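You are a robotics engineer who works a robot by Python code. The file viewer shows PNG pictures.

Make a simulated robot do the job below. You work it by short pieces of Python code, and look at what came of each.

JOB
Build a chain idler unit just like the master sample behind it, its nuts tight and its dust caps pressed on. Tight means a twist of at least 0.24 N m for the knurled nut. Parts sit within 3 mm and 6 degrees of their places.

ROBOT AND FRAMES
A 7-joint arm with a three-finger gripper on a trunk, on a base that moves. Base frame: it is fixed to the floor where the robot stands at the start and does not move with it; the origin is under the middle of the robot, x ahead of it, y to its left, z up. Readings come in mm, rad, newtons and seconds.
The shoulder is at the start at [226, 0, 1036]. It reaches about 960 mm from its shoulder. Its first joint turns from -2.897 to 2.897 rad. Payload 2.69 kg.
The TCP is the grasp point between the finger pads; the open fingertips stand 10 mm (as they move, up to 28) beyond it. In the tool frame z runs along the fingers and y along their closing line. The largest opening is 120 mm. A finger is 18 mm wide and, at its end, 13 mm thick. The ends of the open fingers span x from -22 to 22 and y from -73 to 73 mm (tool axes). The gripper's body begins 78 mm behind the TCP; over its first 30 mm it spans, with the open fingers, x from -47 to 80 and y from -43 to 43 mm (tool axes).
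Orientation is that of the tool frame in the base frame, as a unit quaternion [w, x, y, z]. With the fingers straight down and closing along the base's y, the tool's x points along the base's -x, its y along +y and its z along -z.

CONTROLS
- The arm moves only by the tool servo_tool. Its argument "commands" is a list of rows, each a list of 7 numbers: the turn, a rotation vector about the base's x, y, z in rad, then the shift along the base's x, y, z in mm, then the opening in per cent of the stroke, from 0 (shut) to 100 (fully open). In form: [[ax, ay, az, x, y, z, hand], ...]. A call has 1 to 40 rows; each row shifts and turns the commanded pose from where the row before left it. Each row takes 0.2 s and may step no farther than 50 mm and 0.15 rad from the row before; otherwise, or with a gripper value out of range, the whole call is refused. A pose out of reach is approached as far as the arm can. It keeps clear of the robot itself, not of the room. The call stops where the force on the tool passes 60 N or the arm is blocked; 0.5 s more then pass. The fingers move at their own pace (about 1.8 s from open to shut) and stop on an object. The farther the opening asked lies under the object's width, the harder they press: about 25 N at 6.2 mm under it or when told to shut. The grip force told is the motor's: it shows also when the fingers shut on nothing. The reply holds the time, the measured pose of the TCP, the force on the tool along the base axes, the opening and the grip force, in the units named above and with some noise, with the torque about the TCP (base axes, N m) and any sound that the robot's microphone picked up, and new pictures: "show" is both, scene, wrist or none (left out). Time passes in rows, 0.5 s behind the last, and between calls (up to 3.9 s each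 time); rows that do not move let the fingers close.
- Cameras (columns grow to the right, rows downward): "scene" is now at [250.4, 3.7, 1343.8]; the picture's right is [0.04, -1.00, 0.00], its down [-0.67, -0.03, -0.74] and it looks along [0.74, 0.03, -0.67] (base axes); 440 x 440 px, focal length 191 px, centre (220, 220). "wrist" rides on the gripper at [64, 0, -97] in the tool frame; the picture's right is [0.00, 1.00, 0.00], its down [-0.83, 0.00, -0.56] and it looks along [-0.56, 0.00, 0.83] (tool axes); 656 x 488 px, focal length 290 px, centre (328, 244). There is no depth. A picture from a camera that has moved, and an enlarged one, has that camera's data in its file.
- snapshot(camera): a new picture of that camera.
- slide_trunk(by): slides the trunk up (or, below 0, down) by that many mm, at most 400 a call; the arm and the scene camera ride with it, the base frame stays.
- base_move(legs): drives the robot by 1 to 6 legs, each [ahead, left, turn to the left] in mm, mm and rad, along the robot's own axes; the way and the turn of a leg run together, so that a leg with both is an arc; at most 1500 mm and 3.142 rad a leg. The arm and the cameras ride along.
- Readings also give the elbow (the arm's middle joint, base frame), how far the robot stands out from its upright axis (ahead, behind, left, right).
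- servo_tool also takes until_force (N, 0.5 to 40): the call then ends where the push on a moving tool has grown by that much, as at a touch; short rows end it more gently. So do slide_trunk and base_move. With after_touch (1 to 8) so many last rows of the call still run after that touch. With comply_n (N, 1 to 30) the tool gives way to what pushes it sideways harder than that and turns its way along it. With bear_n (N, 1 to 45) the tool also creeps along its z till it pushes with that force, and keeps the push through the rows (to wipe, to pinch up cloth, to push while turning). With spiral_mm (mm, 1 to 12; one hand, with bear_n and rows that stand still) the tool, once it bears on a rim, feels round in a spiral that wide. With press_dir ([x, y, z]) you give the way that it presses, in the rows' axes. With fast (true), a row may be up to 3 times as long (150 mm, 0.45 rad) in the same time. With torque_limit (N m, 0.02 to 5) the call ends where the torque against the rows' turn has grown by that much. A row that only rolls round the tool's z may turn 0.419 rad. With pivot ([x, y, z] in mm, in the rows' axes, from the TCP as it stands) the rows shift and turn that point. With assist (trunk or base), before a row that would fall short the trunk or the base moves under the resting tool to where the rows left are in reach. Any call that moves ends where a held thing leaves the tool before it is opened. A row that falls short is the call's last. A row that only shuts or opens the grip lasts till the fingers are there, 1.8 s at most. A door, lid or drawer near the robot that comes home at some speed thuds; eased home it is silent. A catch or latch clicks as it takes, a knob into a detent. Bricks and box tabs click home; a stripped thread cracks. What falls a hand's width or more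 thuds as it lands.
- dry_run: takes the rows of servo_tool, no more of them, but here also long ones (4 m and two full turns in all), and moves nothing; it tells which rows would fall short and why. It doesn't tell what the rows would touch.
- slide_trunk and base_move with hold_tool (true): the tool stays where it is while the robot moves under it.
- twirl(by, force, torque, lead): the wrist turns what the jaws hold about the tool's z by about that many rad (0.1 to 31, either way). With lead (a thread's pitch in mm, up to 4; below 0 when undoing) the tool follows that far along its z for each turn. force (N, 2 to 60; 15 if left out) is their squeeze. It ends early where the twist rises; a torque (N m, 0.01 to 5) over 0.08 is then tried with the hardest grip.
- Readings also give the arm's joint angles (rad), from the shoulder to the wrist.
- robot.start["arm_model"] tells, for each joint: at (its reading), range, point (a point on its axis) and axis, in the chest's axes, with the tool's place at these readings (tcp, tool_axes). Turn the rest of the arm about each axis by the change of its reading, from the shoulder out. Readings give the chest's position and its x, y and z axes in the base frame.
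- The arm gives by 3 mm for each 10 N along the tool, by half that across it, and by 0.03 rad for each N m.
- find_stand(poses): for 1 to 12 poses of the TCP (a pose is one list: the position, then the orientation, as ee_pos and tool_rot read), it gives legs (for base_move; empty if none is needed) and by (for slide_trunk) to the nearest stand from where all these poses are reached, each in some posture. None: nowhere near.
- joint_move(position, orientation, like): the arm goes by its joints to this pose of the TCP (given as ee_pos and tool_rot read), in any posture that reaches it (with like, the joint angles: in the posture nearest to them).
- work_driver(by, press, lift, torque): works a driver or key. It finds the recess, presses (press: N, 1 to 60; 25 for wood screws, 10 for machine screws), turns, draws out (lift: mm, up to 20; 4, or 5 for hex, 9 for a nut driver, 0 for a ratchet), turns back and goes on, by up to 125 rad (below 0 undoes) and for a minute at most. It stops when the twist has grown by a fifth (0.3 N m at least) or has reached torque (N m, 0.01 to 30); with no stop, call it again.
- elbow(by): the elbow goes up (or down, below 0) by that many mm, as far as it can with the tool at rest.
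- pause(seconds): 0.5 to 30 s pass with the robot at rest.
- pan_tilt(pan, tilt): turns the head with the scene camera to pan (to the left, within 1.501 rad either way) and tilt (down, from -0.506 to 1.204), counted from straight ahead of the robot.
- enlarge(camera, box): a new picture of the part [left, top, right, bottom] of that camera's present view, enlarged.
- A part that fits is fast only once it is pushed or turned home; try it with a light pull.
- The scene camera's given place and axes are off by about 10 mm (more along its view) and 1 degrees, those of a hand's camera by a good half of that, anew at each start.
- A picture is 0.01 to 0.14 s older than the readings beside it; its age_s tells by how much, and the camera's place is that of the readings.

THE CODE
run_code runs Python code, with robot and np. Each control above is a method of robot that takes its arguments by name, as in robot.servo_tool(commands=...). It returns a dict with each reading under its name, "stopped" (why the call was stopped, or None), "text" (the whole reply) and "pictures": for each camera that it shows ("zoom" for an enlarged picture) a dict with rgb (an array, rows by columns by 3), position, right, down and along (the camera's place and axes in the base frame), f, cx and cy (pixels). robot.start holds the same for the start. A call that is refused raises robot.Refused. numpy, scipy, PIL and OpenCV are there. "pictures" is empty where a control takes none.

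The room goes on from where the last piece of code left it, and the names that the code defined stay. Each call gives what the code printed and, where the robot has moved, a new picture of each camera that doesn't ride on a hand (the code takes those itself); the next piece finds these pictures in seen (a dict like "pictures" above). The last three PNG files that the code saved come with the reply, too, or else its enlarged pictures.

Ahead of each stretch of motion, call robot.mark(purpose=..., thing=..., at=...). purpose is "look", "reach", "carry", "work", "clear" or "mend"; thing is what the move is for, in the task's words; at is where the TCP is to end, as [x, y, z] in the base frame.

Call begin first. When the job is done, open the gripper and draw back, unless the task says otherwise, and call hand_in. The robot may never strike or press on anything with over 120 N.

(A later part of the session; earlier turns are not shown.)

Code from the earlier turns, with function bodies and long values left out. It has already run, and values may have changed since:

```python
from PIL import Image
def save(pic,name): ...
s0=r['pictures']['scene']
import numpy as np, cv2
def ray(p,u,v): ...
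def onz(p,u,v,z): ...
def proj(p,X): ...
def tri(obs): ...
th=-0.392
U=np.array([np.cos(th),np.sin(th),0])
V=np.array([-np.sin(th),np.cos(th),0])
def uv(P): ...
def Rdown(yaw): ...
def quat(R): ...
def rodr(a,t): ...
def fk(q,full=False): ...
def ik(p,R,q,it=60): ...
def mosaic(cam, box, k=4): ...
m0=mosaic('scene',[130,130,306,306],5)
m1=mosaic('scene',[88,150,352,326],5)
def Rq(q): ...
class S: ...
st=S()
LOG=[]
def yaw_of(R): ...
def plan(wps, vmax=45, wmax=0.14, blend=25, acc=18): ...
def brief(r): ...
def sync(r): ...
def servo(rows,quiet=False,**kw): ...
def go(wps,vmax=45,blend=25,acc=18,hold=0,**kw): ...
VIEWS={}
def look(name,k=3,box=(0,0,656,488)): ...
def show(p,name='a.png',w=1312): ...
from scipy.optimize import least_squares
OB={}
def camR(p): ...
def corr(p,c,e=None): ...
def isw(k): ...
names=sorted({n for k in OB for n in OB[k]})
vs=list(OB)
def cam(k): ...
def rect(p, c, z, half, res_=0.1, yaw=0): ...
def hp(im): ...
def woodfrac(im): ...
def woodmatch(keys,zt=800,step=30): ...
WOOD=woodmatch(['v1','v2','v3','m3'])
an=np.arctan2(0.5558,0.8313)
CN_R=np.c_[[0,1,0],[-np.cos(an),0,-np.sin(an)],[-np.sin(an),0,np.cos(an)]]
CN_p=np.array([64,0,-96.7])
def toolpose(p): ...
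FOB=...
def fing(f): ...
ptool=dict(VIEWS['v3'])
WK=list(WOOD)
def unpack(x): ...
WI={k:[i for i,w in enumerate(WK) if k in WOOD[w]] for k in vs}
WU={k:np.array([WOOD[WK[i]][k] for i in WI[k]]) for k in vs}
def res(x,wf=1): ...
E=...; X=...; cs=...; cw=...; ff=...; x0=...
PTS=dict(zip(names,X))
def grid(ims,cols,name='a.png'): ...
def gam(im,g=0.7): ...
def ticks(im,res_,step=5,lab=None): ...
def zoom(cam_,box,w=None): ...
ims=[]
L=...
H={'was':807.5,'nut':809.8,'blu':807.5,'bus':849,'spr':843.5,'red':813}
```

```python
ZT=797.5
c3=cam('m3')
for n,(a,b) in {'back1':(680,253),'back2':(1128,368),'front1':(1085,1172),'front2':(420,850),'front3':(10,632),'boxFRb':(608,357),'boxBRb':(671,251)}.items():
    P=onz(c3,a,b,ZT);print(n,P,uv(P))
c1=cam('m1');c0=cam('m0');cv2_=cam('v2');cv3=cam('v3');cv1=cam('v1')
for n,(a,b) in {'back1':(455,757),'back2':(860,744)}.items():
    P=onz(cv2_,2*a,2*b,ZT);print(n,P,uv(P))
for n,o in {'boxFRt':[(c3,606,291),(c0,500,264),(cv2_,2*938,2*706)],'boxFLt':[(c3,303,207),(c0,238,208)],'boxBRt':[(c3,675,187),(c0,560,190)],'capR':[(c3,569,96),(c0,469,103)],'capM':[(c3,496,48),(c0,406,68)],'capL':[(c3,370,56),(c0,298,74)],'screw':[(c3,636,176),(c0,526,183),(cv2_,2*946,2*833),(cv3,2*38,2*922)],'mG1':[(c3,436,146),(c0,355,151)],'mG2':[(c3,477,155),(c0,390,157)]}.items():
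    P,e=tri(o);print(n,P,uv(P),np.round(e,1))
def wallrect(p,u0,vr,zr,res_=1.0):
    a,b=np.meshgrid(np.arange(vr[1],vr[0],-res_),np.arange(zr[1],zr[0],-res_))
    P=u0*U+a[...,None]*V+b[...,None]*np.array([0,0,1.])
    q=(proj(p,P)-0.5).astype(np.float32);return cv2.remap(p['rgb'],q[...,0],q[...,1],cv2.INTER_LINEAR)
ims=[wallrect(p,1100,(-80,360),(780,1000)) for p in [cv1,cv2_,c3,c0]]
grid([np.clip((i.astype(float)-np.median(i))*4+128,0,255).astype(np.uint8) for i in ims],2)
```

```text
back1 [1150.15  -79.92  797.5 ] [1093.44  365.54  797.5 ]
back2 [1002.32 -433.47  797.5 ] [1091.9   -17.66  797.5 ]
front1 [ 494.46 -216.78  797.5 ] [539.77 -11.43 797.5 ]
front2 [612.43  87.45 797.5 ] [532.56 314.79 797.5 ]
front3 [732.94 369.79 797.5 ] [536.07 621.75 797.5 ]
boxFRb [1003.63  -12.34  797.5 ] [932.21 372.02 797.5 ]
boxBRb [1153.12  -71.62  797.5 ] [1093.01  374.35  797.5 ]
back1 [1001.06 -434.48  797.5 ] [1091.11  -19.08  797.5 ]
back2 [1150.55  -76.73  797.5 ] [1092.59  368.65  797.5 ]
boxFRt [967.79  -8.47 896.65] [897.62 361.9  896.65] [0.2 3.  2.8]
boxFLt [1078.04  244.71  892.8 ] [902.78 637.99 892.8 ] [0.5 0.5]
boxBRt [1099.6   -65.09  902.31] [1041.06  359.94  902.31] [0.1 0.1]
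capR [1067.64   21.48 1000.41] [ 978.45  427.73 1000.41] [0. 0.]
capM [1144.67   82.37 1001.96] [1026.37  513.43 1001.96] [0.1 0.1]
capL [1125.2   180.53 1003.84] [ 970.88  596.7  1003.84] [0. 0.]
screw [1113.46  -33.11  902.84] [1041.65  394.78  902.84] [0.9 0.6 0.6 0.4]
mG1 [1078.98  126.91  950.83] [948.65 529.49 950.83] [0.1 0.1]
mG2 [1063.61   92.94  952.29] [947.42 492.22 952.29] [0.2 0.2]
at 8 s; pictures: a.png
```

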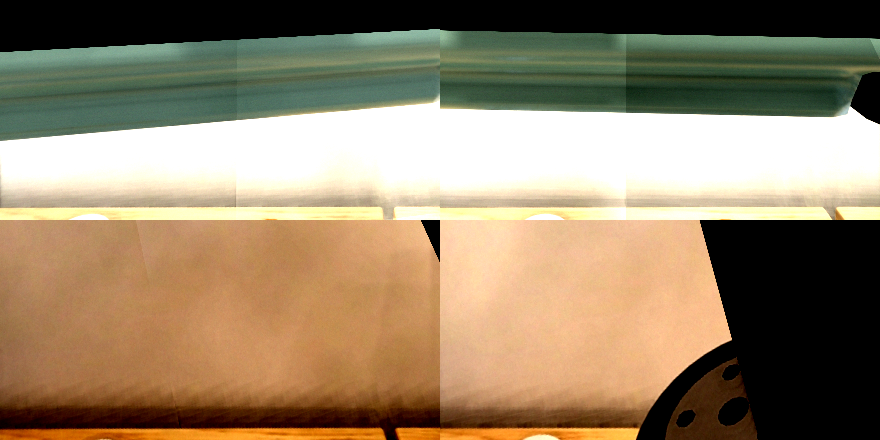

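```python
def UV(u,v,z=0): return u*U+v*V+np.array([0,0,z])
cc=UV(920,460)
grid([ticks(gam(rect(p,cc,z,220,0.7,yaw=th)),0.7,step=10) for z in (ZT,885) for p in (cv3,c1)],2)
```

```text
at 8 s; pictures: a.png
```

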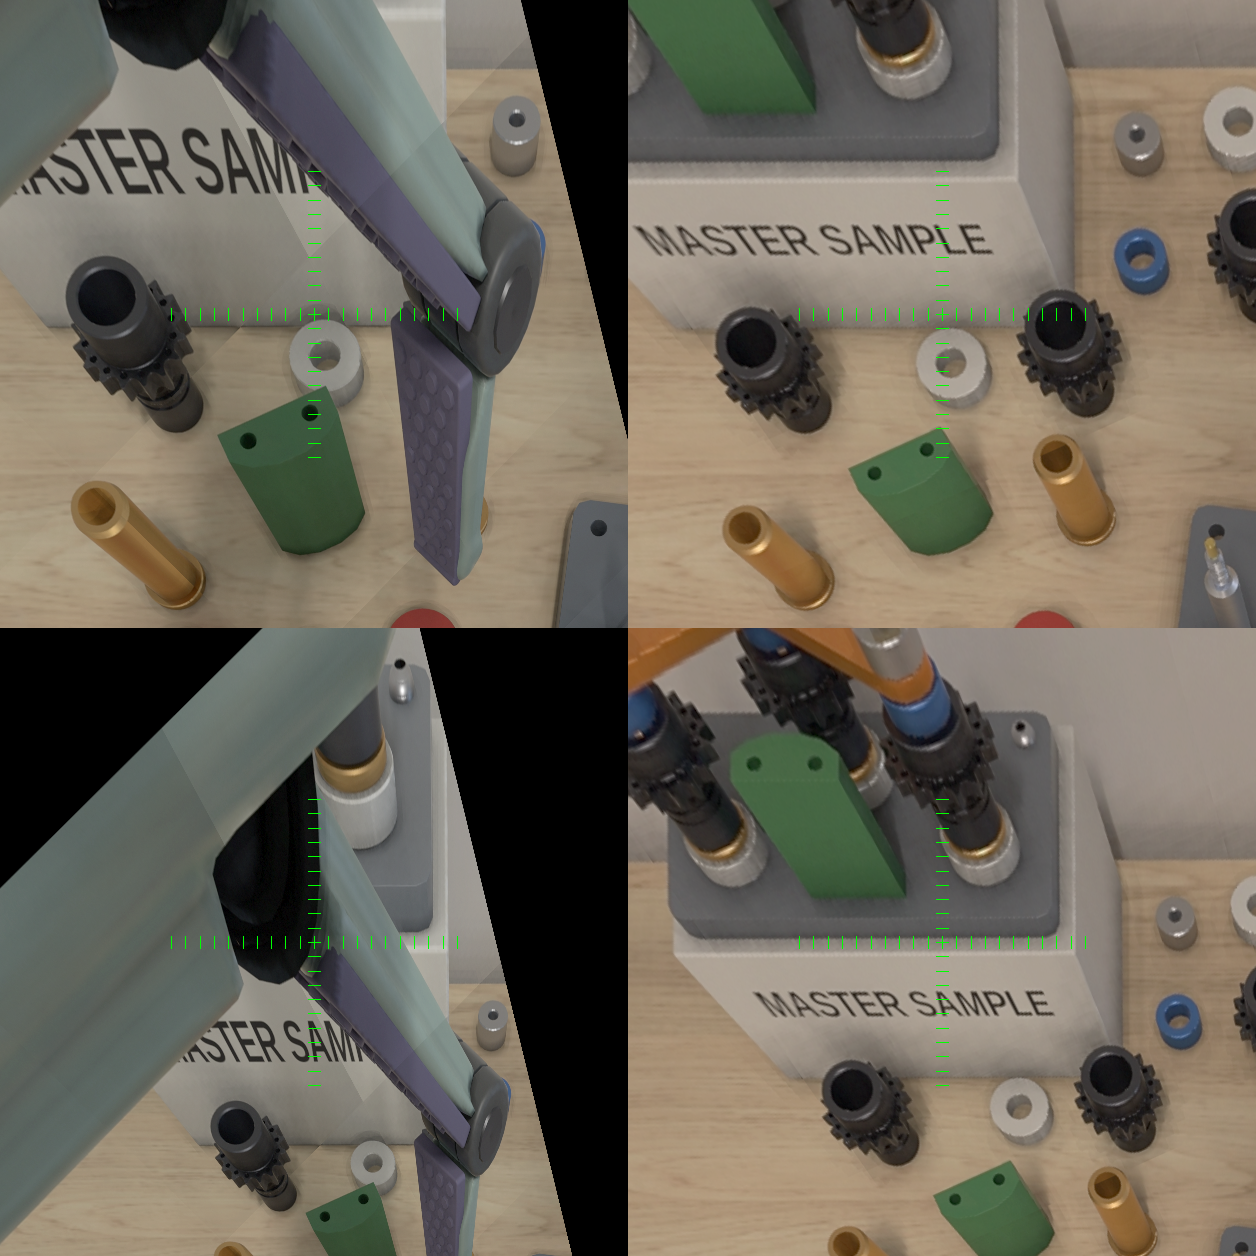

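```python
sA=corr(s0,cs,E[vs.index('m0')]);sBraw=robot.snapshot(camera='scene')['pictures']['scene'];sB=corr(sBraw,cs,E[vs.index('m3')])
def hpw(im,s1=6,s2=40):
    g=np.log(im.astype(np.float32).mean(2)+5);return cv2.GaussianBlur(g,(0,0),s1)-cv2.GaussianBlur(g,(0,0),s2)
for u0 in range(1060,1200,10):
    a=hpw(wallrect(sA,u0,(-150,500),(1080,1400),2),4,20);b=hpw(wallrect(sB,u0,(-150,500),(1080,1400),2),4,20)
    a2=hpw(wallrect(c0,u0,(150,340),(830,1040),1),5,25);b2=hpw(wallrect(c3,u0,(150,340),(830,1040),1),5,25)
    print(u0,round(np.corrcoef(a[15:-15,15:-15].ravel(),b[15:-15,15:-15].ravel())[0,1],3),round(np.corrcoef(a2[15:-35,15:-15].ravel(),b2[15:-35,15:-15].ravel())[0,1],3))
# corner line
def hline(p,u_,v_):
    o,d=ray(p,u_,v_);return o[:2],d[:2]/np.linalg.norm(d[:2])
for pa,pb in [((c0,22,0),(c1,180,0)),((c0,55,150),(c1,225,118))]:
    (o1,d1),(o2,d2)=hline(*pa),hline(*pb);t=np.linalg.solve(np.c_[d1,-d2],o2-o1);P=np.r_[o1+t[0]*d1,0];print(uv(P))
grid([m0['rgb'][:200,:300],m1['rgb'][:200,100:400]],2)
```

```text
1060 -0.185 0.807
1070 -0.187 0.654
1080 -0.189 0.555
1090 -0.19 0.529
1100 -0.192 0.525
1110 -0.195 0.521
1120 -0.198 0.333
1130 -0.201 0.279
1140 -0.205 0.229
1150 -0.208 0.161
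1160 -0.21 0.074
1170 -0.209 -0.01
1180 -0.202 -0.102
1190 -0.182 -0.226
[965.3  911.76   0.  ]
[1111.48 1096.82    0.  ]
at 8 s; pictures: a.png
```

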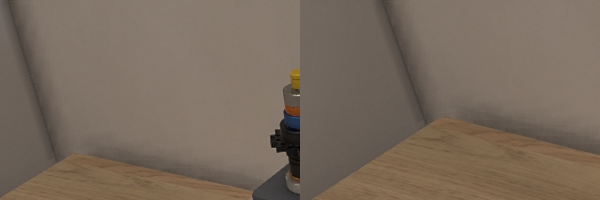

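```python
from scipy.ndimage import map_coordinates
from scipy.optimize import minimize
def radial(p,c,z,rs,ang,R=None):
    # colour along rays from the centre; c,z in world (R None) 
    dirs=np.c_[np.cos(ang),np.sin(ang),np.zeros(len(ang))]
    if R is not None: dirs=dirs@R.T
    P=np.array([c[0],c[1],z])+dirs[:,None,:]*rs[None,:,None]
    q=(proj(p,P)-0.5).astype(np.float32)
    return cv2.remap(p['rgb'],q[...,0],q[...,1],cv2.INTER_LINEAR).astype(np.float32),P
def edges(p,c,z,r,w=1.2,ang=None,R=None):
    if ang is None: ang=np.linspace(0,2*np.pi,120,endpoint=False)
    rs=np.arange(r-w-0.5,r+w+0.5,0.05);I,P=radial(p,c,z,rs,ang,R)
    I=cv2.GaussianBlur(np.sqrt(I+4),(0,0),sigmaX=3,sigmaY=0.6);g=np.linalg.norm(np.gradient(I,axis=1),axis=2)[:,10:-10]
    j=g.argmax(1);ok=(j>0)&(j<g.shape[1]-1);s=g.max(1);ok&=s>0.25*np.median(s)
    return proj(p,P[np.arange(len(ang)),j+10])[ok],s[ok]
def coarse(p,c,z,radii,span=5,ang=None):
    res_=0.2;half=max(radii)+span+2;half=np.ceil(half)
    I=cv2.GaussianBlur(np.sqrt(rect(p,c,z,half,res_).astype(np.float32)+4),(0,0),1.3)
    gy,gx=np.gradient(I,axis=(0,1));n=I.shape[0];m=int(span/res_);sc=np.zeros((2*m+1,2*m+1))
    if ang is None: ang=np.linspace(0,2*np.pi,90,endpoint=False)
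    for r in radii:
        for a in ang:
            i=int(round(n/2-0.5-r*np.cos(a)/res_));j=int(round(n/2-0.5-r*np.sin(a)/res_))
            g=np.linalg.norm(gy[i-m:i+m+1,j-m:j+m+1]*np.cos(a)+gx[i-m:i+m+1,j-m:j+m+1]*np.sin(a),axis=2);sc+=np.sqrt(g)
    i,j=np.unravel_index(sc.argmax(),sc.shape)
    return np.array([c[0]-(i-m)*res_,c[1]-(j-m)*res_])
def backz(p,q,z):
    d=p['along']+p['right']*((q[:,:1]-p['cx'])/p['f'])+p['down']*((q[:,1:]-p['cy'])/p['f'])
    return p['position']+d*((z-p['position'][2])/d[:,2:])
def fitcirc(ps,c,z,radii,freez=False,span=4,ang=None,w=0.8):
    cs_=[coarse(p,c,z,radii,span,ang) if span else np.array(c[:2]) for p in ps]
    Ed=[]
    for p,c_ in zip(ps,cs_):
        for k,r in enumerate(radii): Ed.append((p,k,edges(p,c_,z,r,w,ang)[0]))
    def f(x):
        zz=x[2] if freez else z
        return np.concatenate([np.linalg.norm(backz(p,q,zz)[:,:2]-x[:2],axis=1)-x[3+k] for p,k,q in Ed]+[[(x[2]-z)*0.01]])
    s=least_squares(f,np.r_[np.mean(cs_,0),z,radii],loss='cauchy',f_scale=0.15)
    return s.x[:3],s.x[3:],float(np.median(np.abs(s.fun)))
for n,ks,rr in [('washA',['v2','v3'],(24,10.3)),('nutB',['v1','v2','v3'],(16,5.6)),('blueB',['v2','v3'],(17.7,10.3)),('redB',['v1','v2','v3'],(24,10.3)),('holeL',['v2','v3'],(5,)),('holeR',['v1','v2'],(5,)),('LA',['v1','v2'],(5.5,)),('LM',['v1','v2'],(5.5,)),('bushC',['v1','v2'],(10.3,)),('sprC',['v1','v2'],(15.7,22.5)),('pinL',['v1','v2'],(4,)),('pinR',['v1','v2'],(4,)),('washC',['v1','v2'],(24,10.3)),('blueC',['v1','v2'],(17.7,10.3)),('cap1',['v1','v2'],(7,)),('cap3',['v1','v2'],(7,))]:
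    print(n,*fitcirc([cam(k) for k in ks],PTS[n],PTS[n][2],rr,True,span=3),'|',*fitcirc([cam(k) for k in ks+['m3']],PTS[n],PTS[n][2],rr,True,span=3))
def side(p,c,zr,half=20,res_=0.15):
    d=np.array(c[:2])-p['position'][:2];d/=np.linalg.norm(d);t=np.array([d[1],-d[0],0])
    a,b=np.meshgrid(np.arange(-half,half,res_)+res_/2,np.arange(zr[1],zr[0],-res_)-res_/2)
    P=np.array([c[0],c[1],0])+a[...,None]*t+b[...,None]*np.array([0,0,1.])
    q=(proj(p,P)-0.5).astype(np.float32);im=gam(cv2.remap(p['rgb'],q[...,0],q[...,1],cv2.INTER_LINEAR))
    for z in np.arange(np.ceil(zr[0]/5)*5,zr[1],5):
        y=int((zr[1]-z)/res_);cv2.line(im,(0,y),(12 if z%10==0 else 6,y),(0,255,0),1);cv2.circle(im,(int(half/res_),y),1,(255,0,0),-1)
        if z%10==0: cv2.putText(im,str(int(z)),(14,y+4),cv2.FONT_HERSHEY_SIMPLEX,0.4,(0,255,0),1)
    return im
grid([side(p,PTS[n],(795,925)) for p,n in [(c0,'P1'),(c0,'P2'),(cv2_,'P3'),(cv2_,'P2'),(cv1,'P2')]],5)
```

```text
washA [712.17 155.78 806.65] [24.03 10.25] 0.028809610611796543 | [712.16 155.76 806.61] [24.02 10.26] 0.06795657352261752
nutB [678.14  88.66 808.65] [15.94  5.32] 0.06396260906799789 | [678.12  88.64 808.64] [15.94  5.34] 0.09160175430796613
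blueB [794.96 163.48 807.81] [17.97 10.26] 0.06232231025766488 | [794.93 163.47 807.78] [17.97 10.27] 0.095571604089014
redB [774.34  93.9  812.63] [23.95 10.27] 0.055312835059257104 | [774.29  93.88 812.65] [23.94 10.27] 0.08030869608748148
holeL [803.62 -44.43 809.18] [5.48] 0.03833044558067389 | [803.61 -44.42 809.13] [5.45] 0.07666500924820951
holeR [ 692.14 -238.66  809.08] [5.42] 0.041603400025617354 | [ 692.13 -238.62  809.07] [5.43] 0.0635584749579059
LA [ 871.03 -211.55  805.16] [5.61] 0.07986224126926622 | [ 871.05 -211.55  805.14] [5.58] 0.10051098928627722
LM [ 903.12 -304.72  805.1 ] [5.56] 0.09767817110262111 | [ 903.1  -304.67  805.11] [5.54] 0.12431815125067036
bushC [ 856.15 -129.9   850.44] [10.09] 0.047526352002925876 | [ 856.12 -129.9   850.45] [10.07] 0.0612898300268192
sprC [ 949.51 -139.25  844.87] [15.82 22.95] 0.12176041786816327 | [ 949.41 -139.23  844.92] [15.82 22.96] 0.14214339052038483
pinL [670.9  -76.77 839.91] [4.07] 0.03309597838719203 | [670.88 -76.78 839.91] [4.07] 0.045939251594677266
pinR [ 653.   -107.96  839.92] [4.07] 0.029081899339803208 | [ 652.98 -107.98  839.89] [4.06] 0.05589608900858156
washC [1060.06 -166.13  806.86] [24.1  10.01] 0.1271867375726643 | [1060.16 -166.1   806.78] [24.08 10.04] 0.135878838590914
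blueC [1000.65  -68.7   807.71] [17.96 10.07] 0.12649135418867452 | [1000.6   -68.66  807.68] [17.94 10.15] 0.1359373158290662
cap1 [614.1  -27.33 810.48] [6.93] 0.2490945724272624 | [614.23 -26.47 809.96] [7.48] 0.08059993068282267
cap3 [ 536.44 -214.37  811.42] [6.73] 0.15667391250951868 | [ 536.48 -214.4   811.46] [6.72] 0.1600802003552828
at 8 s; pictures: a.png
```

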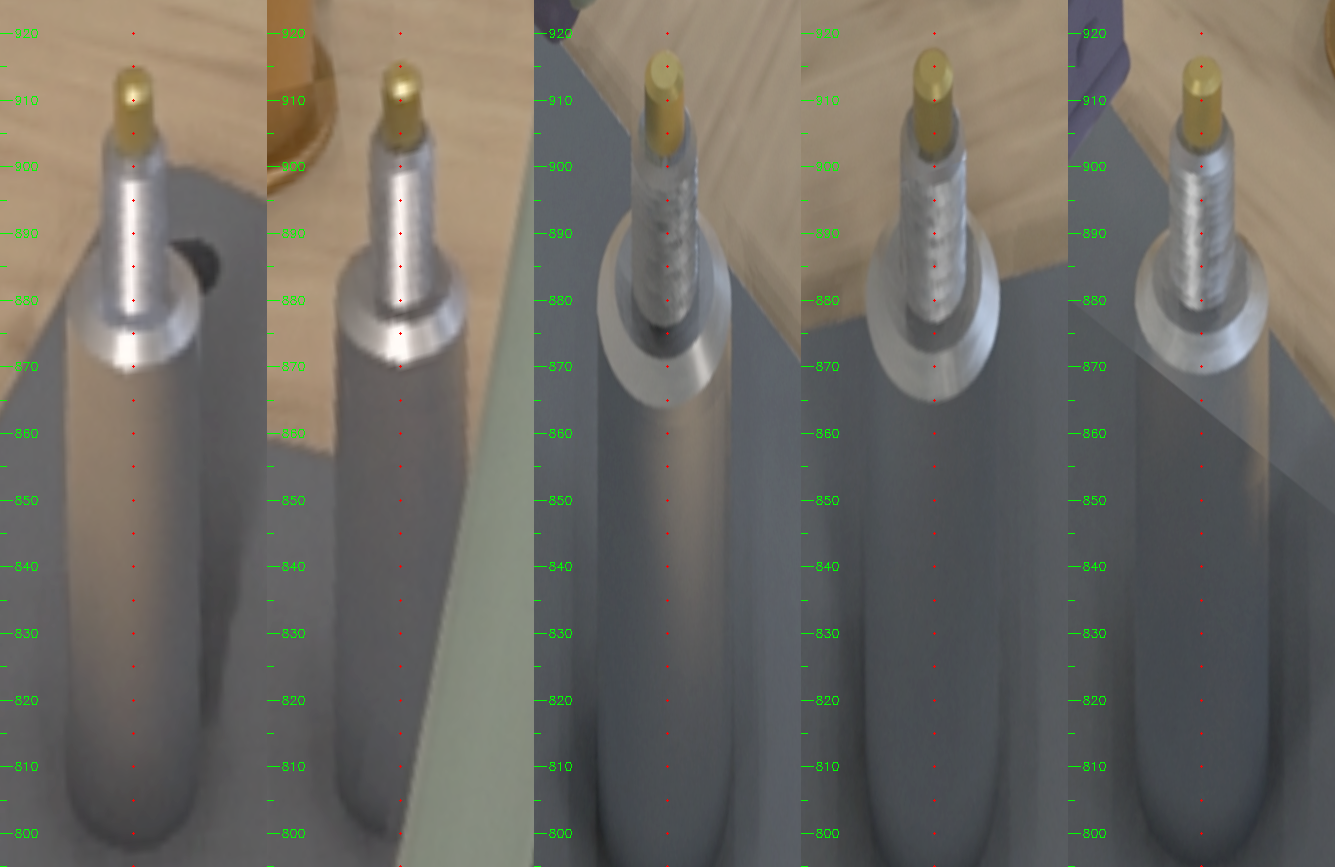

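```python
POST={}
for n,ks in [('P1',['v2','m3']),('P2',['v1','v2','m3']),('P3',['v1','v2','m3'])]:
    c,r_,e=fitcirc([cam(k) for k in ks],PTS[n],879,(10,),True,span=2);print(n,c,r_,e);POST[n]=c
    for k in ks: print('   ',k,*fitcirc([cam(k)],PTS[n],879,(10,),False,span=2))
def wcam(box=(0,0,656,488),k=4,name=None):
    p=mosaic('wrist',box,k);q=corr(p,cw);q['tp'],q['tR']=toolpose(p);q['r']=st.last
    if name: VIEWS[name]=p;CAMS[name]=q
    return q
CAMS={}
tp,tR=toolpose(VIEWS['v3'])
print(fitcirc([corr(VIEWS['v3'],cw)],PTS['washA'],806.7,(24,10.25)),tp,st.p)
print(st.R[:,2]*1000,[Rq(r['tool_rot'])[:,2]*1000 for r in LOG])
```

```text
P1 [723.66 -29.74 880.15] [10.08] 0.059855559182173224
    v2 [724.25 -29.68 879.  ] [10.12] 0.024912261791486756
    m3 [724.39 -29.93 879.  ] [10.12] 0.0588815907637148
P2 [ 724.2  -128.17  880.85] [10.] 0.05238173352505626
    v1 [ 725.67 -127.57  879.  ] [10.08] 0.03132694713504591
    v2 [ 725.26 -128.96  879.  ] [10.11] 0.02699835416421248
    m3 [ 725.33 -128.72  879.  ] [10.05] 0.054301662267734585
P3 [ 638.73 -177.01  880.75] [10.03] 0.06531830661368687
    v1 [ 639.48 -176.78  879.  ] [10.1] 0.022824409477541607
    v2 [ 639.05 -178.12  879.  ] [10.1] 0.026616583802614002
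    m3 [ 639.46 -177.75  879.  ] [10.08] 0.054914737125982604
(array([712.36, 156.01, 806.7 ]), array([24.06, 10.26]), 0.03341976997411322) [708.6  151.31 936.  ] [708. 149. 935.]
[    0.     0. -1000.] [array([  -2.59,   -5.77, -999.98]), array([   1.06,   -4.34, -999.99]), array([    2.36,    -1.56, -1000.  ])]
at 8 s; pictures: none, as the robot has not moved
```

```python
def resync(q,rot=False):
    st.p=q['tp'].copy()
    if rot: st.R=q['tR'].copy()
st.p=tp.copy();st.R=tR.copy()
robot.mark(purpose='reach',thing='first washer',at=[712.3,156,827])
r=go([([712.3,156,850],0.4,64)],vmax=25)
q=wcam(name='a1');show(q);print(q['tp'],q['tR'][:,2]*1000,yaw_of(q['tR']))
print(fitcirc([q],PTS['washA'],806.7,(24,10.25)))
```

```text
t 9.2 p [713.5, 156.0, 850.2] yaw 0.397 z [-0.  0. -1.] F [0.2, 0.0, 0.6] T [-0.04, 0.01, 0.02] gap 64.1 gf 0.1 stop None
   > joints allow a turn about the tool's z of: [0.873, -3.316]
   err [1.2 0.  0.2] q [-1.607, 1.672, 1.461, 2.306, 1.419, 1.587, 2.046] elbow [418.6, 361.8, 1077.4]
[713.88 155.49 850.04] [  -4.3    -0.17 -999.99] 0.39802828321249545
(array([713.47, 159.36, 806.7 ]), array([23.97, 10.42]), 0.32182317329223586)
at 9 s; pictures: scene, a.png
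```

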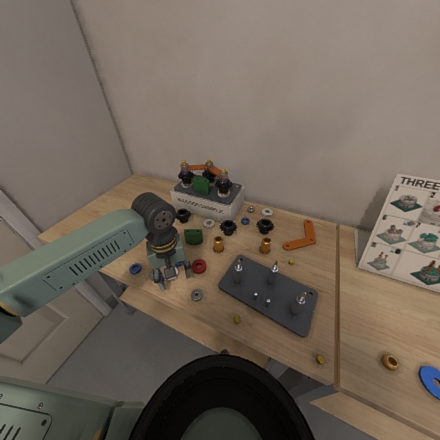

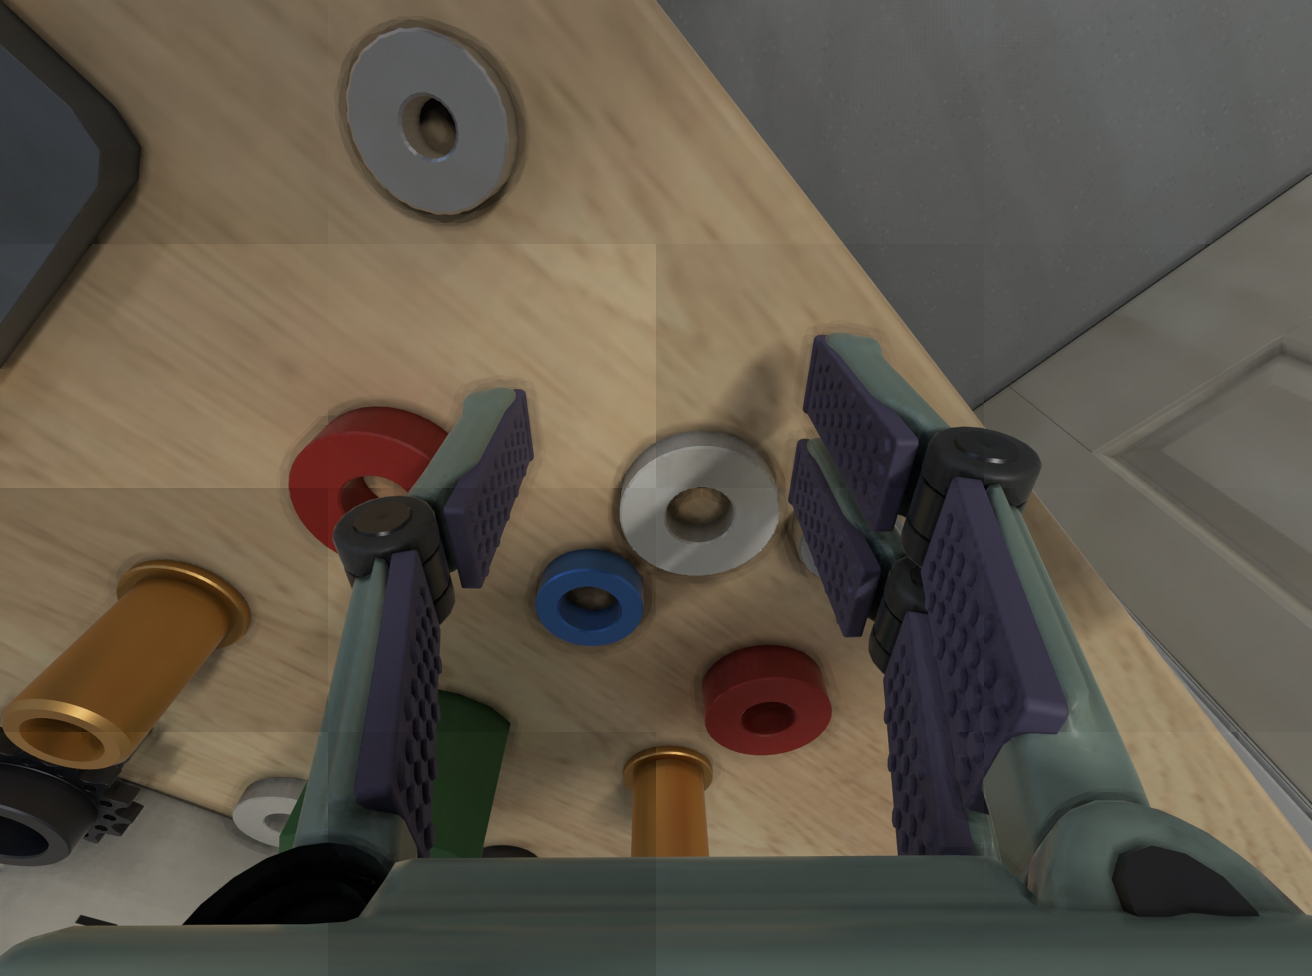

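```python
for n,z,rr in [('washA',806.7,(24,10.25)),('nutB',808.65,(15.94,5.3)),('blueB',807.8,(17.97,10.26)),('redA',812.6,(23.95,10.26))]:
    print(n,*fitcirc([q],PTS[n],z,rr,span=12),'|',*fitcirc([corr(VIEWS['v3'],cw)],PTS[n],z,rr,span=4))
print({a:b for a,b in VIEWS['a1'].items() if a!='rgb'})
print(proj(q,[[712.3,156,806.7],[713.9,155.5,850],[713.9,155.5,824]])/2)
grid([ticks(gam(rect(p,(712.3,156),806.7,45,0.15)),0.15) for p in (q,cv3)],2)
```

```text
washA [702.51 164.98 806.7 ] [24.03 10.33] 0.2953354342791048 | [712.36 156.01 806.7 ] [24.06 10.26] 0.03341976997411322
nutB [678.13  88.7  808.65] [15.9   5.32] 0.039910226368178314 | [678.25  88.82 808.65] [16.01  5.31] 0.045846780040722734
blueB [794.42 163.22 807.8 ] [17.9 10.2] 0.03750416329571138 | [795.39 163.72 807.8 ] [18.02 10.31] 0.03387643822439124
redA [818.64 243.3  812.6 ] [23.94 10.1 ] 0.06975157687371247 | [819.77 244.37 812.6 ] [24.01 10.21] 0.0682825757342922
{'position': array([655.3, 130.7, 947. ]), 'right': array([-0.39,  0.92,  0.  ]), 'down': array([0.77, 0.32, 0.55]), 'along': array([ 0.51,  0.22, -0.83]), 'f': 1160.9, 'cx': 1312.0, 'cy': 976.0, 'age_s': 0.074}
[[668.03 388.89]
 [668.32 484.78]
 [665.33 424.18]]
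at 9 s; pictures: a.png
```

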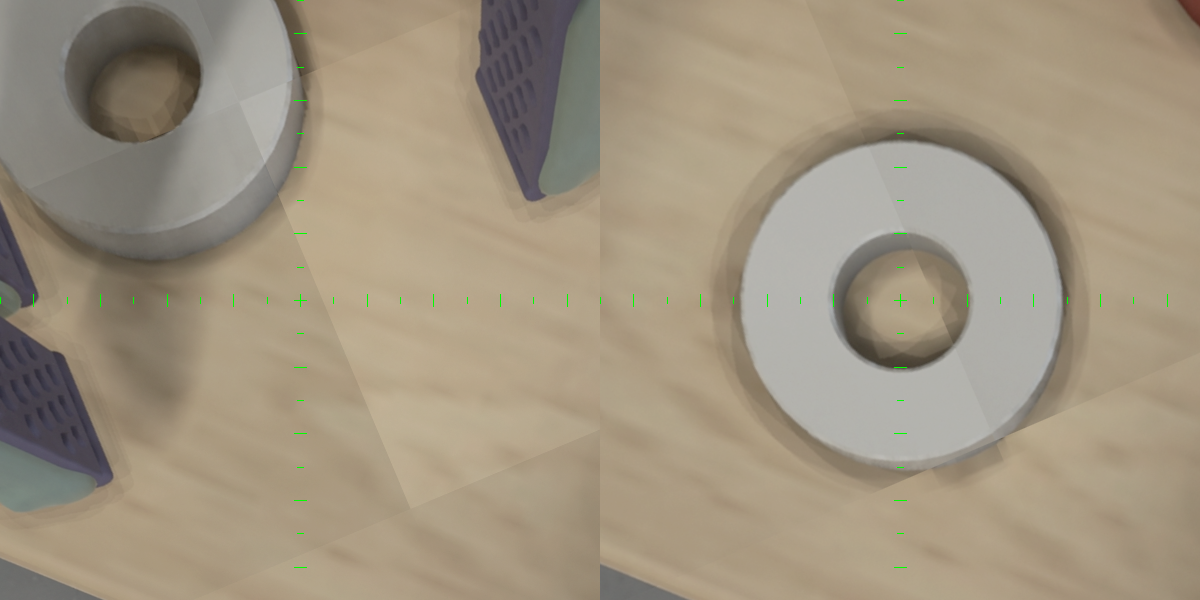

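```python
print(*fitcirc([q],(746,181),806.7,(24,10.25),span=6))
print(*fitcirc([q],(746,181),806.7,(24,10.25),True,span=6))
m4=mosaic('scene',[110,150,374,370],5);VIEWS['m4']=m4;c4=corr(m4,cs)
print(*fitcirc([c4],(746,181),806.7,(24,10.25),span=6))
show(m4['rgb'][:1100],'a.png',1320)
print(LOG[-1]['text'])
```

```text
[746.13 181.07 806.7 ] [23.93 10.22] 0.023422141664891427
[657.04 127.94 945.83] [0.08 0.04] 0.00015349035936348954
[745.83 180.93 806.7 ] [23.93 10.13] 0.314601327370692
time: 9.2
ee_pos: [713.5, 156.0, 850.2]
tool_rot: [-0.001, -0.197, 0.98, 0.001]
force: [0.2, 0.0, 0.6]
ft_torque: [-0.04, 0.01, 0.02]
finger_gap: 64.1
finger_force: 0.1
joint angles: [-1.607, 1.672, 1.461, 2.306, 1.419, 1.587, 2.046]
elbow: [418.6, 361.8, 1077.4]
joints allow a turn about the tool's z of: [0.873, -3.316]
trunk travel left (down, up): [-613.0, 0.0]
robot x, y, heading: [168.2, 2.4, 0.006]
stands out: [596.0, 306.0, 429.0, 306.0]
chest position: [296.2, 2.6, 1035.4]
chest axes: [[1.0, 0.0046, 0.0], [-0.0046, 1.0, 0.0], [0.0, 0.0, 1.0]]
head pan, tilt: [0.04, 0.74]
at 9 s; pictures: a.png
```

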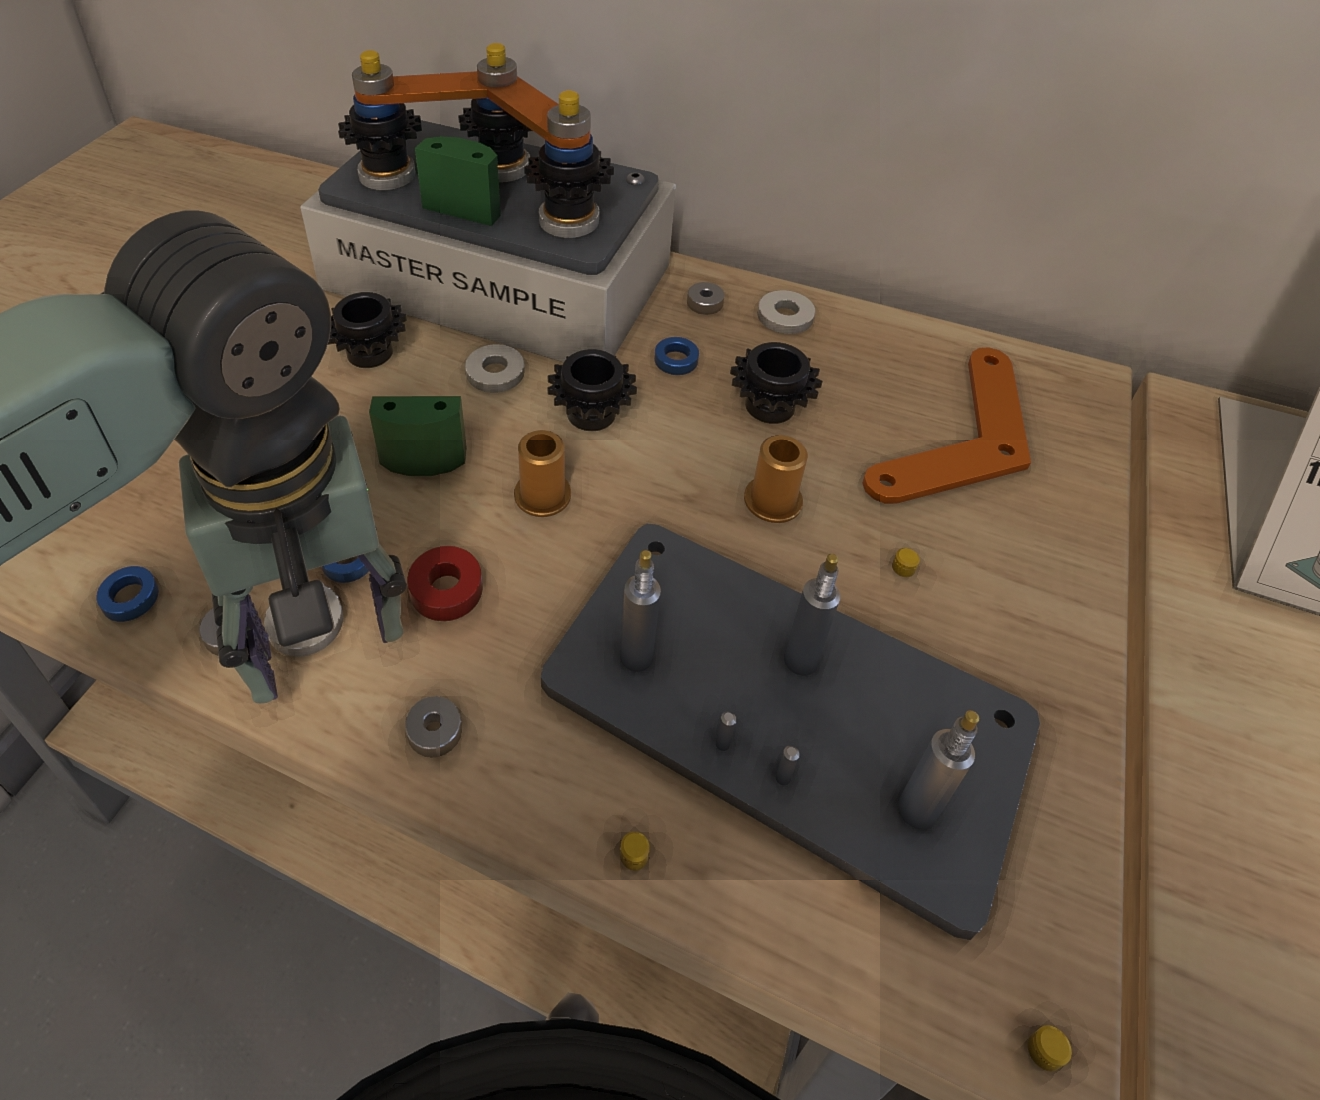

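```python
ptl=corr(ptool,cw)
def tipfit(obs,gap):
    def f(x):
        w,s=8.8,12.74;g=x[1]
        P=np.array([(w,-g,x[0]),(-w,-g,x[0]),(s+w,g,x[0]),(s-w,g,x[0]),(-s+w,g,x[0]),(-s-w,g,x[0])])+[0,x[2],0]
        return (proj(ptl,P)-obs).ravel()
    s=least_squares(f,[20,gap/2,0]);return s.x,np.abs(s.fun).max()
print(tipfit(FOB[[0,1,4,5,8,9]],120),tipfit(2*np.array([(524,391),(533,458),(815,337),(804,410),(797,440),(789,502)]),64))
def tipz(g):
    # fingertip depth beyond the TCP
    return 28-60+np.sqrt(60**2-(g/2-17.2)**2)
print([ (g,round(tipz(g),1)) for g in (0,15,30,48,64,80,120)])
# obstacles: name -> (x,y,radius,top)
OBS={}
hh={'was':(24,807.3),'nut':(16,809.3),'blu':(18,808.3),'bus':(19,851),'spr':(34,845.5),'red':(24,813.3),'cap':(7.5,811.5)}
for n in names:
    if n[:3] in hh:
        k=[k for k in ['v3','v2','m3','m1'] if n in OB[k]][0]
        P=onz(cam(k),*OB[k][n],hh[n[:3]][1]-0.5);OBS[n]=(P[0],P[1],*hh[n[:3]])
OBS['washA']=(746.1,181.1,24,807.3)
POST={'P1':np.array([723.3,-29.7]),'P2':np.array([724.2,-128.2]),'P3':np.array([638.7,-177.0])}
for n in POST: OBS[n]=(*POST[n],10,914)
OBS['green1']=(884,107,17,853.5);OBS['green2']=(884,143,17,853.5)
for n,(u_,v_) in {'mR':(980,428),'mL':(976,597),'mM':(1028,513)}.items():
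    P=UV(u_,v_);OBS[n+'s']=(P[0],P[1],34,965);OBS[n]=(P[0],P[1],18,1005)
BOXES=[(911,1062,367,646,887),(920,1053,377,637,899),(936,965,478,543,956),(1092,1200,-500,1200,2000)]
def handpts(g):
    t=tipz(g);o=[]
    def box(x0,x1,y0,y1,z0,z1):
        xs,ys,zs=[np.linspace(a,b,max(2,int(abs(b-a)/5)+1)) for a,b in ((x0,x1),(y0,y1),(z0,z1))]
        o.append(np.stack(np.meshgrid(xs,ys,zs),-1).reshape(-1,3))
    for sg,w in ((-1,9),(1,22)):
        box(-w,w,sg*g/2,sg*(g/2+13),t,t-25);box(-w,w,sg*g/2,sg*(g/2+17),t-25,t-42);box(-w-2,w+2,sg*(g/2+2),sg*(g/2+22),t-42,t-64)
        box(-w,w,sg*(g/4+8),sg*(g/4+36),t-64,-78)
    box(-47,47,-43,43,-78,-150);box(47,82,-20,20,-80,-125);box(-50,50,-50,50,-150,-180)
    return np.concatenate(o)
def clear(p,R,g,skip=(),wall=True):
    W=handpts(g)@R.T+p;best=(1e9,None)
    for n,(x,y,r_,top) in OBS.items():
        if n in skip: continue
        dh=np.hypot(W[:,0]-x,W[:,1]-y)-r_;dz=W[:,2]-top
        d=np.where((dh>0)|(dz>0),np.hypot(np.maximum(dh,0),np.maximum(dz,0)),np.maximum(dh,dz)).min()
        best=min(best,(round(float(d),1),n))
    u_,v_=W@U,W@V
    for i,(u0,u1,v0,v1,top) in enumerate(BOXES if wall else BOXES[:-1]):
        D=np.c_[np.maximum(u0-u_,u_-u1),np.maximum(v0-v_,v_-v1),W[:,2]-top]
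        d=np.where((D>0).any(1),np.linalg.norm(np.maximum(D,0),axis=1),D.max(1)).min();best=min(best,(round(float(d),1),'box%d'%i))
    return best
def scan(n,g,z,yaws=np.arange(-0.6,3.2,0.15),**k):
    print(n,[(round(float(y),2),*clear(np.array([*OBS[n][:2],z]),Rdown(y),g,(n,),**k)) for y in yaws])
scan('washA',60,827)
```

```text
(array([ 9.01, 59.36, -0.06]), np.float64(4.071687405878492)) (array([24.87, 31.86, -0.17]), np.float64(2.715306483479253))
[(0, np.float64(25.5)), (15, np.float64(27.2)), (30, np.float64(28.0)), (48, np.float64(27.6)), (64, np.float64(26.1)), (80, np.float64(23.5)), (120, np.float64(10.0))]
washA [(-0.6, -3.4, 'nutA'), (-0.45, -8.9, 'nutA'), (-0.3, -8.9, 'nutA'), (-0.15, -8.9, 'nutA'), (0.0, -8.9, 'nutA'), (0.15, -8.9, 'nutA'), (0.3, -8.9, 'nutA'), (0.45, -8.9, 'nutA'), (0.6, -8.9, 'nutA'), (0.75, -8.9, 'nutA'), (0.9, -7.9, 'blueB'), (1.05, -7.9, 'blueB'), (1.2, -7.9, 'blueB'), (1.35, -7.9, 'blueB'), (1.5, -7.9, 'blueB'), (1.65, -4.7, 'blueB'), (1.8, 1.5, 'blueB'), (1.95, 7.7, 'blueB'), (2.1, 13.1, 'blueB'), (2.25, 17.6, 'blueB'), (2.4, 13.7, 'nutA'), (2.55, 9.1, 'nutA'), (2.7, 3.6, 'nutA'), (2.85, -2.5, 'nutA'), (3.0, -8.8, 'nutA'), (3.15, -8.9, 'nutA')]
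at 9 s; pictures: none, as the robot has not moved
```

```python
resync(q,True)
robot.mark(purpose='reach',thing='first washer (it has shifted)',at=[746.1,181.1,827])
r=go([([746.1,181.1,848],2.15,60)])
q=wcam(name='a2');show(q);print(q['tp'],q['tR'][:,2]*1000,yaw_of(q['tR']))
for n,z,rr in [('washA',806.7,(24,10.25)),('nutB',808.65,(15.94,5.3)),('blueB',807.8,(17.97,10.26)),('nutA',808.65,(15.94,5.3)),('redA',812.6,(23.95,10.26))]:
    print(n,*fitcirc([q],OBS[n][:2],z,rr,span=5))
```

```text
t 12.6 p [744.8, 180.7, 846.5] yaw 2.152 z [-0. -0. -1.] F [0.8, 0.3, -0.3] T [-0.01, 0.05, 0.01] gap 60.3 gf 0.1 stop None
   > joints allow a turn about the tool's z of: [2.618, -2.094]
   err [-1.3 -0.4 -1.5] q [-1.574, 1.785, 1.548, 2.182, 1.381, 1.468, 0.396] elbow [428.0, 352.7, 1113.8]
[745.49 181.62 847.11] [   -0.58    -1.98 -1000.  ] 2.154153637718138
washA [744.36 182.61 806.7 ] [24.02 10.27] 0.02636493744237356
nutB [676.17  89.32 808.65] [15.87  5.48] 0.0854833982814478
blueB [793.14 164.86 807.8 ] [18.02 10.26] 0.028532321037682884
nutA [734.55 229.38 808.65] [15.66  5.5 ] 0.11490419964549758
redA [816.88 245.34 812.6 ] [23.97 10.25] 0.04109764410924299
at 13 s; pictures: scene, a.png
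```

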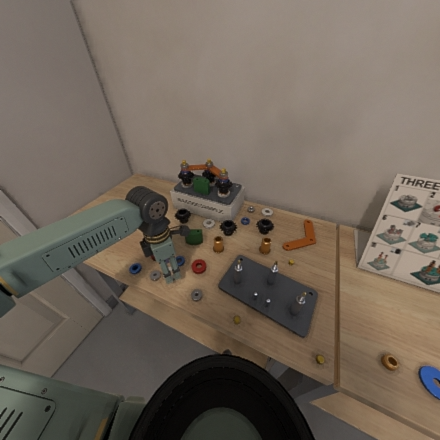

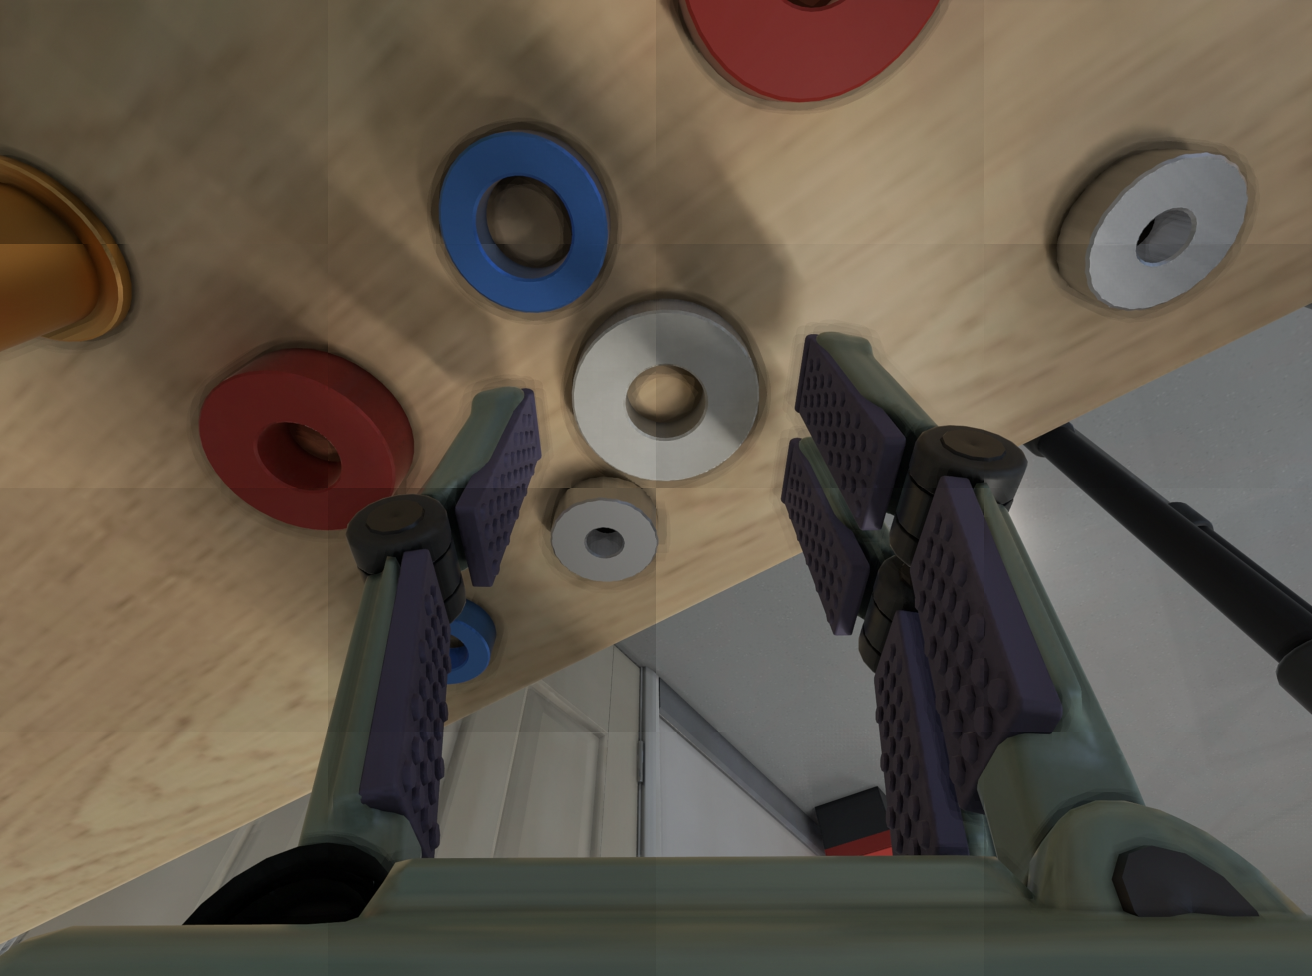

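```python
CIRC={'was':(806.7,(24,10.25)),'nut':(808.65,(15.94,5.3)),'blu':(807.8,(17.97,10.26)),'red':(812.6,(23.95,10.26)),'hol':(809.1,(5.45,)),'pin':(839.9,(4.07,)),'bus':(850.45,(10.1,))}
CO={}  # view -> name -> pixel
P3D={}
def addobs(k,p,n,c,z,rr,span=4,tol=0.09):
    c_,r_,e=fitcirc([p],c,z,rr,span=span)
    if e<tol and np.abs(r_-rr).max()<0.25:
        CO.setdefault(k,{})[n]=proj(p,c_);P3D.setdefault(n,c_);return True
    print('skip',k,n,c_,r_,e)
vis={'v1':['nutB','redB','holeR','pinL','pinR','bushC','washC','blueC'],'v2':['nutB','washA','redB','blueB','holeL','holeR','pinL','pinR','bushC','washC','blueC'],'v3':['nutB','washA','redB','blueB','nutA','redA','holeL'],'a1':['nutB','blueB','redA','washA2'],'a2':['nutB','blueB','nutA','redA','washA2'],'m3':['nutB','washA','redB','blueB','holeL','holeR','pinL','pinR','bushC','nutA']}
for k in vis:
    for n in vis[k]:
        c=(745.5,182) if n=='washA2' else (OBS[n][:2] if n in OBS and n!='washA' else PTS[n][:2])
        addobs(k,cam(k),n,c,*CIRC[n[:3]],tol=0.13 if k!='m3' else 0.2)
for k,ns in {'v1':['P2','P3'],'v2':['P1','P2','P3'],'m3':['P1','P2','P3']}.items():
    for n in ns: addobs(k,cam(k),n,POST[n],880.7,(10.02,),2)
WOOD=woodmatch(['v1','v2','v3','a1','a2','m3'],zt=797.4,step=25);print(len(WOOD),{k:sum(k in o for o in WOOD.values()) for k in vis})
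from scipy.sparse import lil_matrix
def BA(verbose=True):
    global cw,cs,E,vs,ZT,P3D
    vs=list(CO);ns=[n for n in P3D if sum(n in CO[k] for k in vs)>=2];WK=list(WOOD)
    a=12+6*len(vs);b=a+3*len(ns)
    I={k:[i for i,n in enumerate(ns) if n in CO[k]] for k in vs};O={k:np.array([CO[k][ns[i]] for i in I[k]]).reshape(-1,2) for k in vs}
    WI={k:[i for i,w in enumerate(WK) if k in WOOD[w]] for k in vs};WU={k:np.array([WOOD[WK[i]][k] for i in WI[k]]).reshape(-1,2) for k in vs}
    def res(x):
        E=x[12:a].reshape(-1,6);X=x[a:b].reshape(-1,3);W=np.c_[x[b+1:].reshape(-1,2),np.full(len(WK),x[b])];o=[]
        for i,k in enumerate(vs):
            p=corr(VIEWS[k],x[:6] if isw(k) else x[6:12],E[i])
            o+=[((proj(p,X[I[k]])-O[k])/0.5).ravel(),((proj(p,W[WI[k]])-WU[k])/0.7).ravel()]
        o+=[x[:6]/np.array([.01]*3+[4]*3),x[6:12]/np.array([.02]*3+[10]*3),(E/np.array([.001]*3+[.3]*3)).ravel(),[(x[b]-797.4)/0.1]]
        return np.concatenate(o)
    s=least_squares(res,np.r_[cw,cs,np.zeros(6*len(vs)),np.array([P3D[n] for n in ns]).ravel(),797.4,np.array(WK,float).ravel()],x_scale='jac',loss='soft_l1',max_nfev=20)
    x=s.x;cw,cs,E,ZT=x[:6],x[6:12],x[12:a].reshape(-1,6),x[b]
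    for n,P in zip(ns,x[a:b].reshape(-1,3)): P3D[n]=P
    C=np.linalg.inv(s.jac.T@s.jac)
    print('cw',cw.round(4).tolist(),'\nsd',np.sqrt(np.diag(C))[:6].round(4).tolist(),'\ncs',cs.round(4).tolist(),'ZT',ZT,'rms',np.sqrt(np.mean(s.fun**2)))
    if verbose:
        for k,e in zip(vs,E): print(k,e[:3]*1000,e[3:])
        for n in ns: print(n,P3D[n])
BA()
```

```text
skip v1 washC [1060.31 -166.1   806.7 ] [24.12  9.99] 0.1383280180311175
skip v1 blueC [1000.44  -68.71  807.8 ] [17.97 10.05] 0.13398970626857132
skip a2 nutA [734.55 229.38 808.65] [15.66  5.5 ] 0.11490419964549758
121 {'v1': 77, 'v2': 86, 'v3': 34, 'a1': 7, 'a2': 11, 'm3': 96}
cw [-0.0026, 0.0071, 0.0028, -3.2386, -0.4362, 0.418] 
sd [0.0008, 0.0014, 0.0019, 0.5789, 0.5444, 0.4091] 
cs [0.0017, -0.0126, 0.0099, 4.7344, 6.5643, 3.0243] ZT 797.4230198945439 rms 0.448203643755359
v1 [ 0.62 -0.57  0.7 ] [ 0.38 -0.06  0.34]
v2 [-0.53 -0.34 -0.87] [-0.28  0.09 -0.06]
v3 [-0.95  1.14  1.48] [-0.15  0.1  -0.56]
a1 [0.53 0.12 0.89] [-0.35  0.16  0.47]
a2 [-0.29 -2.52 -1.75] [ 0.54 -0.69 -0.36]
m3 [0.02 0.11 0.47] [0.03 0.08 0.07]
nutB [677.64  88.63 808.62]
redB [773.75  94.05 812.65]
holeR [ 691.97 -238.41  809.38]
pinL [670.58 -76.71 839.99]
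pinR [ 652.72 -107.93  840.  ]
bushC [ 855.87 -129.56  850.53]
washA [711.44 155.72 806.86]
blueB [794.26 163.72 807.82]
holeL [803.29 -44.2  809.2 ]
nutA [736.31 228.26 808.21]
redA [817.84 243.64 813.21]
washA2 [745.66 181.45 806.89]
P2 [ 723.99 -128.    880.97]
P3 [ 638.57 -176.92  880.93]
P1 [723.25 -29.57 880.35]
at 13 s; pictures: none, as the robot has not moved
```

```python
ptl=corr(ptool,cw)
def rewcam(name):
    p=VIEWS[name];q=corr(p,cw);q['tp'],q['tR']=toolpose(p);return q
def grip(g,n=1,**kw):
    st.g=g;return servo([[0,0,0,0,0,0,g/1.2]]*n,**kw)
q=rewcam('a2');c,_,_=fitcirc([q],(744.4,182.6),806.8,(24,10.25));d=c[:2]-q['tp'][:2];print(d)
st.p=np.array([745.66-d[0],181.45-d[1],846.8])
r=go([([745.66,181.45,827.3],None,None)],vmax=8,until_force=8)
if not r['stopped']:
    r=grip(42.5)
    q=wcam(box=(164,122,492,366),name='g1');show(q,w=1000)
    print(q['tp'],fitcirc([q],(745,182),806.8,(24,10.25)))
```

```text
[-0.96  0.71]
t 13.9 p [743.1, 179.3, 826.9] yaw 2.149 z [-0.  0. -1.] F [-0.2, 0.3, 0.5] T [0.0, 0.01, 0.01] gap 60.3 gf 0.1 stop None
   > joints allow a turn about the tool's z of: [2.618, -2.793]
   err [-2.56 -2.15 -0.4 ] q [-1.573, 1.763, 1.593, 2.194, 1.428, 1.44, 0.389] elbow [430.5, 356.6, 1107.1]
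t 15.0 p [743.2, 180.1, 828.0] yaw 2.149 z [-0.  0. -1.] F [-0.4, 0.5, 2.4] T [-0.01, 0.04, 0.01] gap 46.1 gf 12.3 stop None
   > mean force: [-0.26, 0.2, 2.53]
   > joints allow a turn about the tool's z of: [2.618, -2.793]
[743.36 181.93 826.32] (array([743.82, 181.32, 806.8 ]), array([23.68, 10.13]), 0.024052921480594236)
at 15 s; pictures: scene, a.png
```

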